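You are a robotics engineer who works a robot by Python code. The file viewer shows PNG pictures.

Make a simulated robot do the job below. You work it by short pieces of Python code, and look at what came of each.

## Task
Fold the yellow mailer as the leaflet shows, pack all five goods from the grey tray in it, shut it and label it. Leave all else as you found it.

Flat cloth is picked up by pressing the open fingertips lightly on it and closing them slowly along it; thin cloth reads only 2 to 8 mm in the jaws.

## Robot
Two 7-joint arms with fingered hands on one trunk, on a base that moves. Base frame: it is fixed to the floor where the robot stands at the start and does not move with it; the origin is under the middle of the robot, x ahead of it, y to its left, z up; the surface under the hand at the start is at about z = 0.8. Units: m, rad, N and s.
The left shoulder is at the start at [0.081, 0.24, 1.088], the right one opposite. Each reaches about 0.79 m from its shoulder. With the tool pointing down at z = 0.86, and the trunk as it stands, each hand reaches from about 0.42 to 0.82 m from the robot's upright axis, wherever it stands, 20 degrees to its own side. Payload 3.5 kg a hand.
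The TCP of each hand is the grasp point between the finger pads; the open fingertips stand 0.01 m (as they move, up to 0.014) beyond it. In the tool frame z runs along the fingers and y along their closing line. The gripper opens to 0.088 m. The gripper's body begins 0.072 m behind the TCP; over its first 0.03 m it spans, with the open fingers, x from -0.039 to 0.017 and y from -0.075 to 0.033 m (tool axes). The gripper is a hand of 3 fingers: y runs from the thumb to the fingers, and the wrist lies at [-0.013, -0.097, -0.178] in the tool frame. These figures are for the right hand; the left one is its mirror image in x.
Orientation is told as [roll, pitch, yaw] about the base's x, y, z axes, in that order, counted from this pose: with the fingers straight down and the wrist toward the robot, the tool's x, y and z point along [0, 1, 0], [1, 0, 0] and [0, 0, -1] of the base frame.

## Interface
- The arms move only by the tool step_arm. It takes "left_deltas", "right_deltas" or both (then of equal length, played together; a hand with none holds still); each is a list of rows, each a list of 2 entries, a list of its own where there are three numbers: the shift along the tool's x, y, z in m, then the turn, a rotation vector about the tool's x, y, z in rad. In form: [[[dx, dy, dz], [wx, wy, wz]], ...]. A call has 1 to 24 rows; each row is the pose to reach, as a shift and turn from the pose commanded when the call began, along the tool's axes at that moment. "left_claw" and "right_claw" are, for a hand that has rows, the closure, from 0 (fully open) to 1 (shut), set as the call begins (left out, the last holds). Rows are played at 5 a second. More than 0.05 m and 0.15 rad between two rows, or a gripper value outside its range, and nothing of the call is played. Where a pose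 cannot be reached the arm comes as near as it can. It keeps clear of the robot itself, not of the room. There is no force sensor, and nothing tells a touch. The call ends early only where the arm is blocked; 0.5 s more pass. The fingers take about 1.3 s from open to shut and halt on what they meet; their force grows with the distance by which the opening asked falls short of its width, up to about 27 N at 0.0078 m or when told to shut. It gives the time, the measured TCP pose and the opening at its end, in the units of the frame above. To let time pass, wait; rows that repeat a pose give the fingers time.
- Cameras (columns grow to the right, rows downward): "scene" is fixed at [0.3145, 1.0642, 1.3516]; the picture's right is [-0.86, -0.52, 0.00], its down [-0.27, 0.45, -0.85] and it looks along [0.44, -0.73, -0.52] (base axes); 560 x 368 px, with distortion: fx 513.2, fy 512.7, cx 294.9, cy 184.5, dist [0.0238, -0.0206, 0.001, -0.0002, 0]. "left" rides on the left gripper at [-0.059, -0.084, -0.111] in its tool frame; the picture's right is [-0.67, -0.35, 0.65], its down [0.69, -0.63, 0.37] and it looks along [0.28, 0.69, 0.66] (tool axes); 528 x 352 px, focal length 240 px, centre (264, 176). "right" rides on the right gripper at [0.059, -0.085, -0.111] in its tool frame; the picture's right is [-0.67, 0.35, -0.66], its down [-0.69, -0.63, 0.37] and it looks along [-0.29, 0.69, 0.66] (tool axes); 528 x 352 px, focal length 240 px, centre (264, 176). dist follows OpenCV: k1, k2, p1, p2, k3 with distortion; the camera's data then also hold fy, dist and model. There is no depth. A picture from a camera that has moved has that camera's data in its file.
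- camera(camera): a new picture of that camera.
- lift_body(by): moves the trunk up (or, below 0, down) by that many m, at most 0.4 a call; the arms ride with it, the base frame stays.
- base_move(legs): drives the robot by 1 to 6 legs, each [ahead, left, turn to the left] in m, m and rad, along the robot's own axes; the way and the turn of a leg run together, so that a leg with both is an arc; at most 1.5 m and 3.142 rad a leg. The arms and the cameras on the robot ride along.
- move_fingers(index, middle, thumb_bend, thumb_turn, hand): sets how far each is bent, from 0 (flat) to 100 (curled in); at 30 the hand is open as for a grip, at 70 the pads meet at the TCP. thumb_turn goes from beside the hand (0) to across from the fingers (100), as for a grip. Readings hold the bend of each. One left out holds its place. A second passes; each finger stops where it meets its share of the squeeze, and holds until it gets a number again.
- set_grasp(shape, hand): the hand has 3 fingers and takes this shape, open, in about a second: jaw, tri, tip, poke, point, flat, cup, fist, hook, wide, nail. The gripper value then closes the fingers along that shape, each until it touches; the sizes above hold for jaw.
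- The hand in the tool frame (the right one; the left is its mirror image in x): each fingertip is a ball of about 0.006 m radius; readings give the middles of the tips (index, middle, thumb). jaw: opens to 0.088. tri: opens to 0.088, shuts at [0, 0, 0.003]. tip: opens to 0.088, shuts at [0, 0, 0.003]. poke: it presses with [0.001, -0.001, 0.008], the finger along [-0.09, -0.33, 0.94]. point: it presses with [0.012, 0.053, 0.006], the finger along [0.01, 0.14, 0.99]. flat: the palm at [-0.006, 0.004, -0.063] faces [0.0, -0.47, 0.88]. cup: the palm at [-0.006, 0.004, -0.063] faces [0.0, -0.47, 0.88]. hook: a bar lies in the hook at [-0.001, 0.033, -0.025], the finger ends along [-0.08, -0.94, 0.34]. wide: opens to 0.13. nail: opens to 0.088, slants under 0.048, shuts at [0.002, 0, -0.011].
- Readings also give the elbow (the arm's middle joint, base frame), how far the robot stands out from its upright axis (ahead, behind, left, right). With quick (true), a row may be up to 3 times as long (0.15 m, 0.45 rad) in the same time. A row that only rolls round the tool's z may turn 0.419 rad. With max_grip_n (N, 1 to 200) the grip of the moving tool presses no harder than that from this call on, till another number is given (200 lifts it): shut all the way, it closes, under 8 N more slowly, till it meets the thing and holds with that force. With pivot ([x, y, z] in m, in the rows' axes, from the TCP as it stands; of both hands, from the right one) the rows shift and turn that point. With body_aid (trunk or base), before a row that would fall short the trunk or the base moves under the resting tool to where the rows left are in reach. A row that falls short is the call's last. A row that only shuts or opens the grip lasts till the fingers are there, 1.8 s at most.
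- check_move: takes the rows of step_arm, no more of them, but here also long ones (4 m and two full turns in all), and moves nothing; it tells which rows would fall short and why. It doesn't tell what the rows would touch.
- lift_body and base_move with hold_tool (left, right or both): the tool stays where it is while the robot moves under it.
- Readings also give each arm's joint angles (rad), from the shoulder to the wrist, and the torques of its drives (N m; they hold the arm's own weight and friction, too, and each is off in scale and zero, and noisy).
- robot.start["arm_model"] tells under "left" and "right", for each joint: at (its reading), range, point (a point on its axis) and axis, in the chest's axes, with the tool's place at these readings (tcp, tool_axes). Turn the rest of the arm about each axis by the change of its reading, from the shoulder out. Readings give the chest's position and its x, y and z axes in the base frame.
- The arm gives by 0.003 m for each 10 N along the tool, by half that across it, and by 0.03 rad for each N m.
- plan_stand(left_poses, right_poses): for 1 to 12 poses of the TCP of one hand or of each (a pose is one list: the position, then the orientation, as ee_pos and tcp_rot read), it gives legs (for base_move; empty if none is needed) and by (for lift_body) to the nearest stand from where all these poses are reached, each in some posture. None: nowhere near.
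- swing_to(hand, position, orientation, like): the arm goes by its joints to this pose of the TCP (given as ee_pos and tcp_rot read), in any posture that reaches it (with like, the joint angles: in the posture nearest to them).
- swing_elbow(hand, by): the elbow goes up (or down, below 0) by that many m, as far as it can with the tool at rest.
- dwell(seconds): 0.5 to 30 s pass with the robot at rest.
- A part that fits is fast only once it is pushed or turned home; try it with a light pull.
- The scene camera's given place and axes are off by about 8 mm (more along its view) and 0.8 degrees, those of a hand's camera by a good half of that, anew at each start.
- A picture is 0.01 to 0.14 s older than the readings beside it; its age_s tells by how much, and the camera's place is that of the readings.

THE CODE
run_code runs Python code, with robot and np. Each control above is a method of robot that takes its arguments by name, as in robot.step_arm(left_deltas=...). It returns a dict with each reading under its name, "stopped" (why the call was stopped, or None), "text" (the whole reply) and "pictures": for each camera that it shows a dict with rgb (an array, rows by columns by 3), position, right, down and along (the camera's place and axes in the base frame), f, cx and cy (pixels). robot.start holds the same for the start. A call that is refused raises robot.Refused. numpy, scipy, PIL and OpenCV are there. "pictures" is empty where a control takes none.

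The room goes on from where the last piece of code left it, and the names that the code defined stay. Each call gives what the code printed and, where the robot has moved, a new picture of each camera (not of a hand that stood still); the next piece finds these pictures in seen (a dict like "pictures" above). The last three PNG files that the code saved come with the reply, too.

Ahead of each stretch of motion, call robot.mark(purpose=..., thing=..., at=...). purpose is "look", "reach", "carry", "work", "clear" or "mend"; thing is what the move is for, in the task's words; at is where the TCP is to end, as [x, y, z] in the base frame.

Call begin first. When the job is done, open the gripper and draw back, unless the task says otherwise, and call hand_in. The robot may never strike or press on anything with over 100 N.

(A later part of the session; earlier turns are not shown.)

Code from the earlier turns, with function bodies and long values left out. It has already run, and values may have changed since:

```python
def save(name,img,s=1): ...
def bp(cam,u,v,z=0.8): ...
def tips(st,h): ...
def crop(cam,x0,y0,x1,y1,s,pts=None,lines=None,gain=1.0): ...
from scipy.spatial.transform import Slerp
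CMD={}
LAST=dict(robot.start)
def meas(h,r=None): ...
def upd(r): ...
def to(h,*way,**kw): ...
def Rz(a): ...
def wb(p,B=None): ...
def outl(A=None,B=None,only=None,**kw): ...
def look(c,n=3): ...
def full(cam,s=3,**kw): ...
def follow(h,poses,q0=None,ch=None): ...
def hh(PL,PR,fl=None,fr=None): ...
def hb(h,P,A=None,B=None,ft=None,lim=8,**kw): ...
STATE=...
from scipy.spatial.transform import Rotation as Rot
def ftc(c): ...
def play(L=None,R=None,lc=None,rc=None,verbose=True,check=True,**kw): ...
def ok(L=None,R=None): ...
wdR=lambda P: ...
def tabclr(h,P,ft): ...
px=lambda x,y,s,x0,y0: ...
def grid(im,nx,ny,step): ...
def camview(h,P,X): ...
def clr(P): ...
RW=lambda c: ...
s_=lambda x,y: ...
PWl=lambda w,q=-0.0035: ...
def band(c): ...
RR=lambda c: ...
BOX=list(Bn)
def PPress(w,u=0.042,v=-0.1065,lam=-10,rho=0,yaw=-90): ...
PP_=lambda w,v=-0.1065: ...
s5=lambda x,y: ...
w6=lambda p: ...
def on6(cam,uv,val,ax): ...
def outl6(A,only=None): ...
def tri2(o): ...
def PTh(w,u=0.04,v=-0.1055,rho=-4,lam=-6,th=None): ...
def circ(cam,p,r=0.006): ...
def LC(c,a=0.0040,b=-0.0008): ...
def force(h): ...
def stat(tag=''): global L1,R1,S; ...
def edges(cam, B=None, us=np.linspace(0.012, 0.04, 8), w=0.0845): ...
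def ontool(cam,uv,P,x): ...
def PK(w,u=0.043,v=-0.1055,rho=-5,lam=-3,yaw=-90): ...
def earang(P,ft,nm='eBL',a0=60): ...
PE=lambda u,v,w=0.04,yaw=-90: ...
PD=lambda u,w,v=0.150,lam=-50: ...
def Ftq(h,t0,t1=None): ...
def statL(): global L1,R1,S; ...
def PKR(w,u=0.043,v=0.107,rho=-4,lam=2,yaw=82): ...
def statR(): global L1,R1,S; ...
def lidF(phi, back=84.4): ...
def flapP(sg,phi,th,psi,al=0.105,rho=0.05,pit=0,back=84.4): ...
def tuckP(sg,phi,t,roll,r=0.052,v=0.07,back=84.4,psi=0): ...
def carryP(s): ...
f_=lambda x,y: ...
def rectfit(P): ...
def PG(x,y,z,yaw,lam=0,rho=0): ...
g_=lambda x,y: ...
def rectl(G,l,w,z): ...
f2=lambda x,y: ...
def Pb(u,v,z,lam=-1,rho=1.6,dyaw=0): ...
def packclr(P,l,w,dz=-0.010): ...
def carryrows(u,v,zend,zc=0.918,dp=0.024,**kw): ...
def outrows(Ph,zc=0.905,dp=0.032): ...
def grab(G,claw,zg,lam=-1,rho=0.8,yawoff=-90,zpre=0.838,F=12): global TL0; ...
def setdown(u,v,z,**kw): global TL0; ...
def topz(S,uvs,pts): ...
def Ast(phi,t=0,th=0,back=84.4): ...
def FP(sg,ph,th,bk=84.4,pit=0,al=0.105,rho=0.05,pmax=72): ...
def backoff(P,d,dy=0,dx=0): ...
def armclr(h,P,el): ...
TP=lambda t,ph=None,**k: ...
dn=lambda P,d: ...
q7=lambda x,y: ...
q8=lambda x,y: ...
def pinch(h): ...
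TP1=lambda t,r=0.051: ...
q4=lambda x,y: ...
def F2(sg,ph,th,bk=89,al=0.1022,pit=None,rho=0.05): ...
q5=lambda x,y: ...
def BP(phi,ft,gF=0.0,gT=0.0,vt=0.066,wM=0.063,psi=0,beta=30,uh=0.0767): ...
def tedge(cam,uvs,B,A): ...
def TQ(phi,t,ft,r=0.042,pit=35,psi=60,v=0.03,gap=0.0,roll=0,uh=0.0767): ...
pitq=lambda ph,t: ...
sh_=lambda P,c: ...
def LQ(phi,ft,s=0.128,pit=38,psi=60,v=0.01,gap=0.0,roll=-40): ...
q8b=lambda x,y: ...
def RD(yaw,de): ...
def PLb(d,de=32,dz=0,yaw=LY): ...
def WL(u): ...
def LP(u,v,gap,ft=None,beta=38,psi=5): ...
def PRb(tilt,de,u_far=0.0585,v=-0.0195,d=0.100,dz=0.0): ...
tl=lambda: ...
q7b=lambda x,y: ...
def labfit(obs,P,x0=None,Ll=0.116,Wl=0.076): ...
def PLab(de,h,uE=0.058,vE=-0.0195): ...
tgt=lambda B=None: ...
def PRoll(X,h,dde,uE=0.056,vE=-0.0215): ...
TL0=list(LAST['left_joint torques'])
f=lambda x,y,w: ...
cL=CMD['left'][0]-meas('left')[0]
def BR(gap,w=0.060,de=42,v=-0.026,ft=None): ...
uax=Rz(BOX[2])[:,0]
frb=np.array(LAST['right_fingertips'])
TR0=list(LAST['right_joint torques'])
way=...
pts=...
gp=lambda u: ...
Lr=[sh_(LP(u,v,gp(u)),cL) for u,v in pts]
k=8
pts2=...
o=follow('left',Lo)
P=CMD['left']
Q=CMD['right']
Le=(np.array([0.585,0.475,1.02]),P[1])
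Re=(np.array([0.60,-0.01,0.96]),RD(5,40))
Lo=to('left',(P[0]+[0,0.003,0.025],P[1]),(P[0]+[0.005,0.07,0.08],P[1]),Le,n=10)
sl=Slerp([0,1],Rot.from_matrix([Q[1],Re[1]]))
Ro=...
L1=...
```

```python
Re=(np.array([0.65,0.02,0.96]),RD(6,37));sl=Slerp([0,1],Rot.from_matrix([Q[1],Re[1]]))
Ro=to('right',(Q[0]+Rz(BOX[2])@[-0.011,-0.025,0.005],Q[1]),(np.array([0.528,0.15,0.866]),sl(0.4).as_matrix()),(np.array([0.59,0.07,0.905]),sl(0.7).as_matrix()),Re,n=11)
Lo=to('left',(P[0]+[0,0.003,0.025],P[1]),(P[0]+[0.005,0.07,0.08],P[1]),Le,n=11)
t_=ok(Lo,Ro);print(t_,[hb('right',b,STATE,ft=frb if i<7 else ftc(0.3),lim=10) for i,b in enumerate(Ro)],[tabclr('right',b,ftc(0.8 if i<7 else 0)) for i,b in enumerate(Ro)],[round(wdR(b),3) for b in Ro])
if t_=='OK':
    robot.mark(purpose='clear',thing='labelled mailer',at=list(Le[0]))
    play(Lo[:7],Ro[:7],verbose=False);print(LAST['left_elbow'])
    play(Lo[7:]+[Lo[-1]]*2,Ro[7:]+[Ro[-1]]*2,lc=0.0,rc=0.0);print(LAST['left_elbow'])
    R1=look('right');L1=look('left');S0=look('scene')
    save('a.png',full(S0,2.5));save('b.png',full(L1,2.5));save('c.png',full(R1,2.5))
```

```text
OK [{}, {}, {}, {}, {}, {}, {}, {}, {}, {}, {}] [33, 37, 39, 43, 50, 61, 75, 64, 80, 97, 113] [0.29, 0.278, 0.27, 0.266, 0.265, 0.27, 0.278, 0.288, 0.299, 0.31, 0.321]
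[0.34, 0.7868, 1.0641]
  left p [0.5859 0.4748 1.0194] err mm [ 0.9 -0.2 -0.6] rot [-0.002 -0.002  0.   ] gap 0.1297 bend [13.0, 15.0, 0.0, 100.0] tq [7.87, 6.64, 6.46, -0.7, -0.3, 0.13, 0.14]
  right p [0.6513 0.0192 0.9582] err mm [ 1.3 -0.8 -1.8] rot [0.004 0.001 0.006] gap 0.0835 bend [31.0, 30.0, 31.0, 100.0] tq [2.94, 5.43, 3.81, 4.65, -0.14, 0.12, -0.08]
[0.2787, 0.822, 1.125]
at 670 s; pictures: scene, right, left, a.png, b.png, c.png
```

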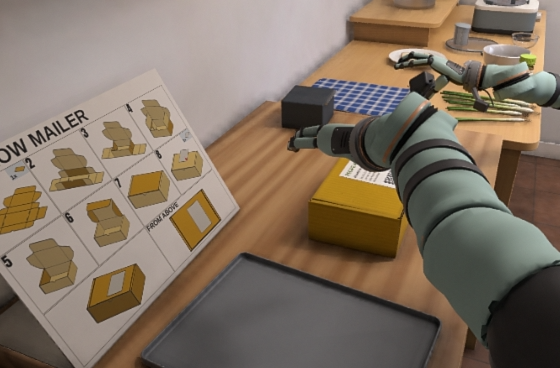

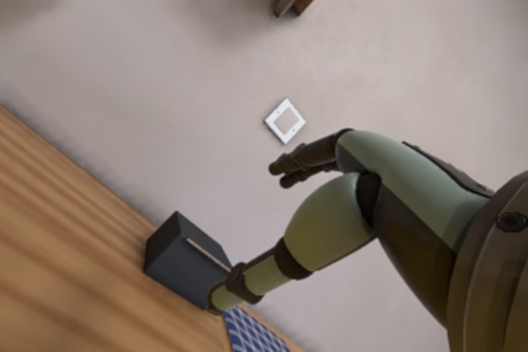

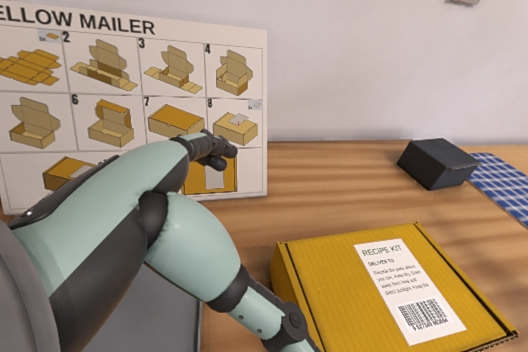

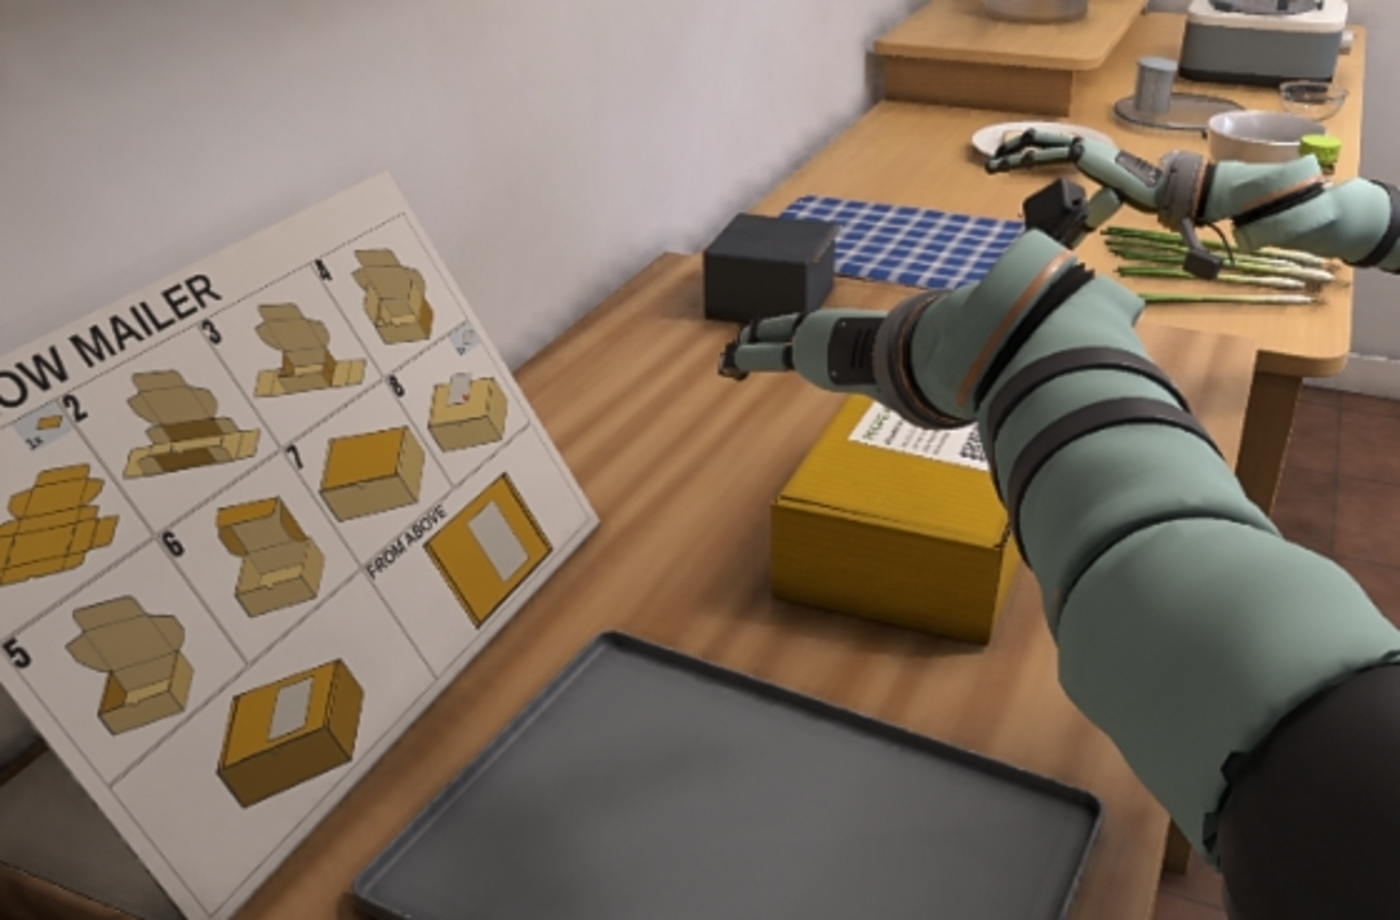

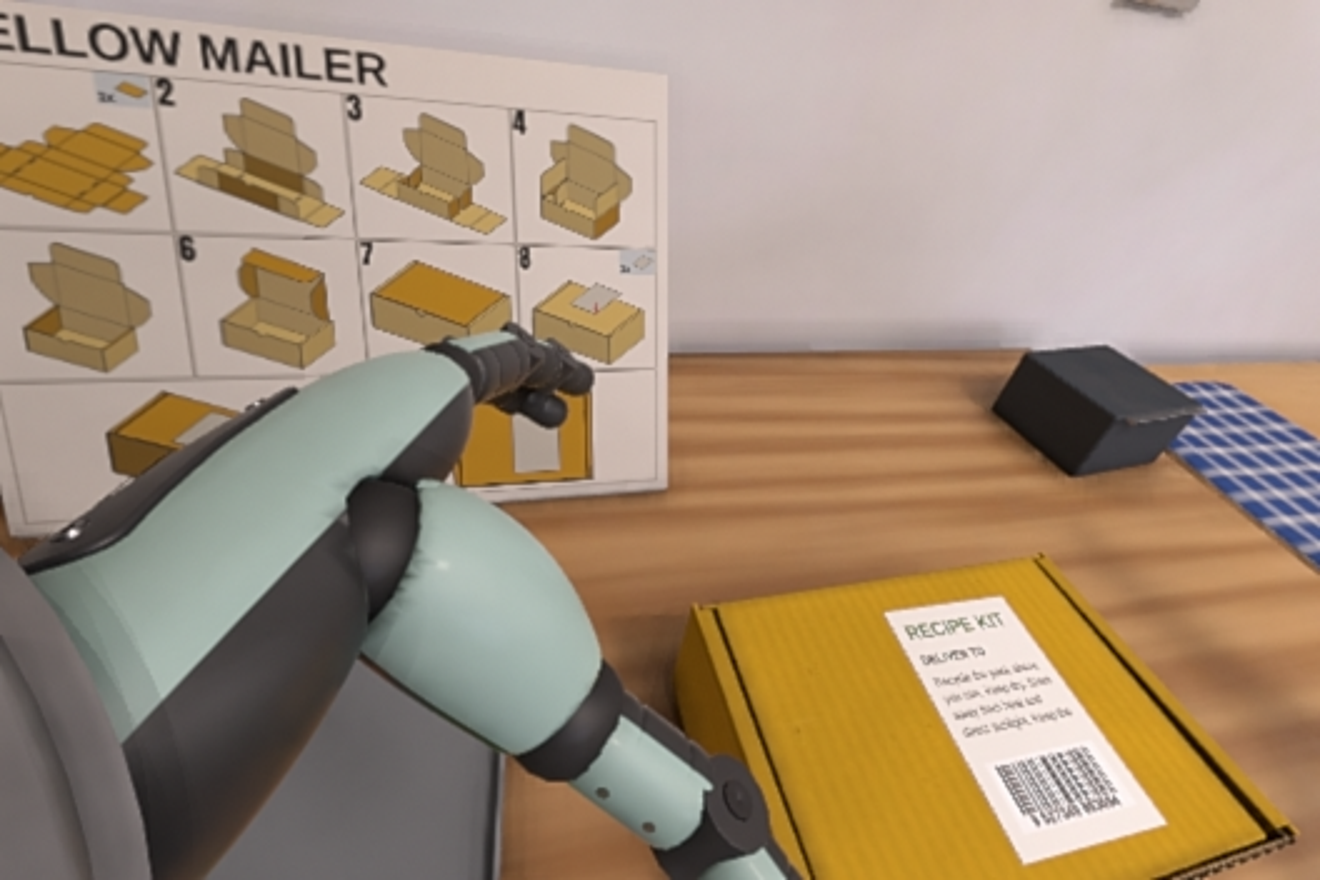

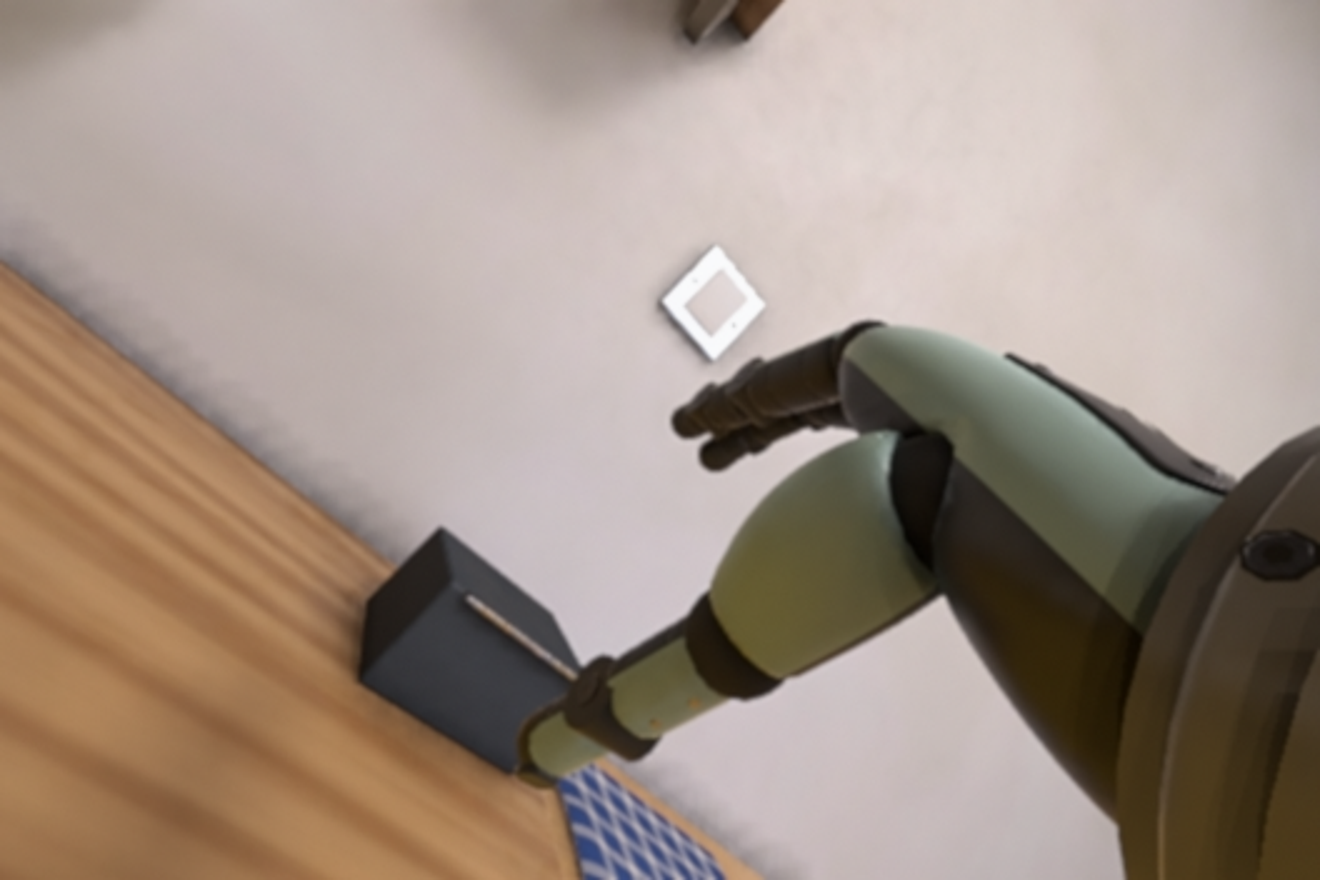

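```python
La=L1;upd(robot.dwell(seconds=5));L1=look('left',5);S0=look('scene',5)
Lc=LC(L1,0.002,0);f=lambda x,y,w:wb(bp(Lc,*g_(x,y),0.8+w))
lab=np.array([f(885,612,0.0795),f(1003,597,0.0795),f(1166,824,0.0775),f(1024,864,0.0775)]);print(np.round(lab,4),rectfit(lab))
print('gaps',np.round([f(714,609,0.0795),f(800,860,0.078),f(1037,561,0.0795),f(1272,832,0.077)],4))
print('change in 5 s',np.abs(L1['rgb'][220:,270:].astype(float)-La['rgb'][220:,270:]).mean())
st=robot.start['pictures']['scene']['rgb'];save('a.png',np.vstack([st,S0['rgb']]),1.7);save('b.png',crop(L1,260,205,528,352,5))
```

```text
[[ 0.0548  0.0104  0.0795]
 [ 0.051  -0.0651  0.0795]
 [-0.062  -0.058   0.0775]
 [-0.0591  0.0163  0.0775]] (array([-0.0038, -0.0241]), 0.075, 0.1136, -93.0)
gaps [[ 0.073   0.1013  0.0795]
 [-0.037   0.1046  0.078 ]
 [ 0.0697 -0.1067  0.0795]
 [-0.0758 -0.1054  0.077 ]]
change in 5 s 1.8821940333568241
at 677 s; pictures: scene, right, a.png, b.png
```

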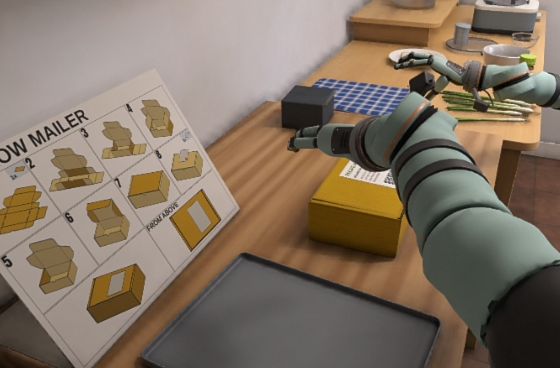

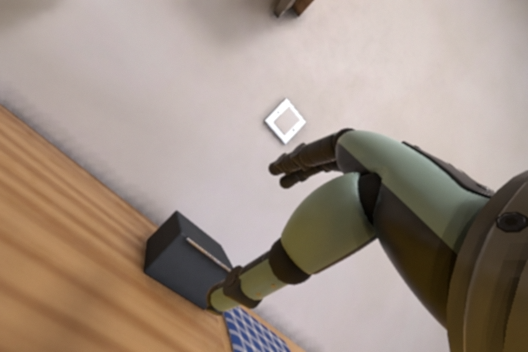

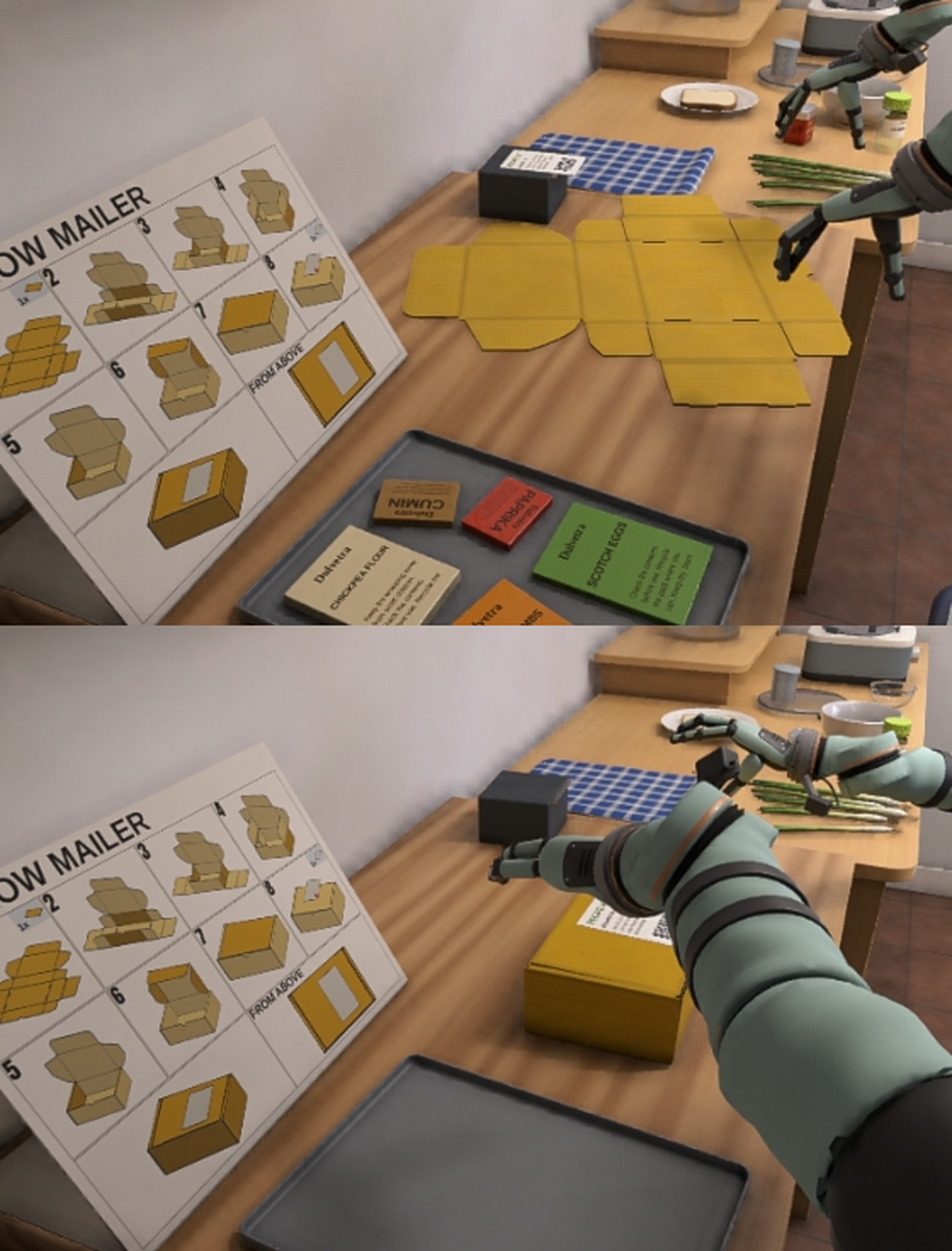

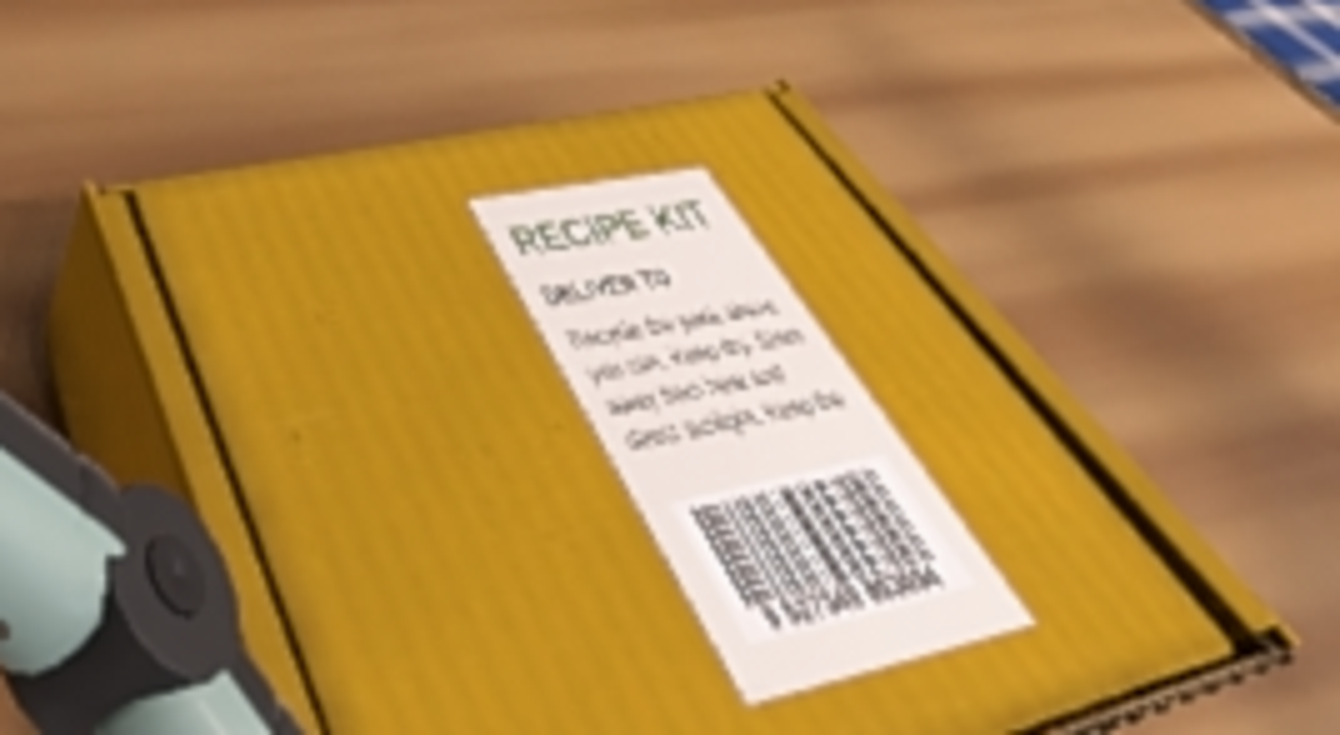

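Request:
hand_in()

```text
Handed in.
```

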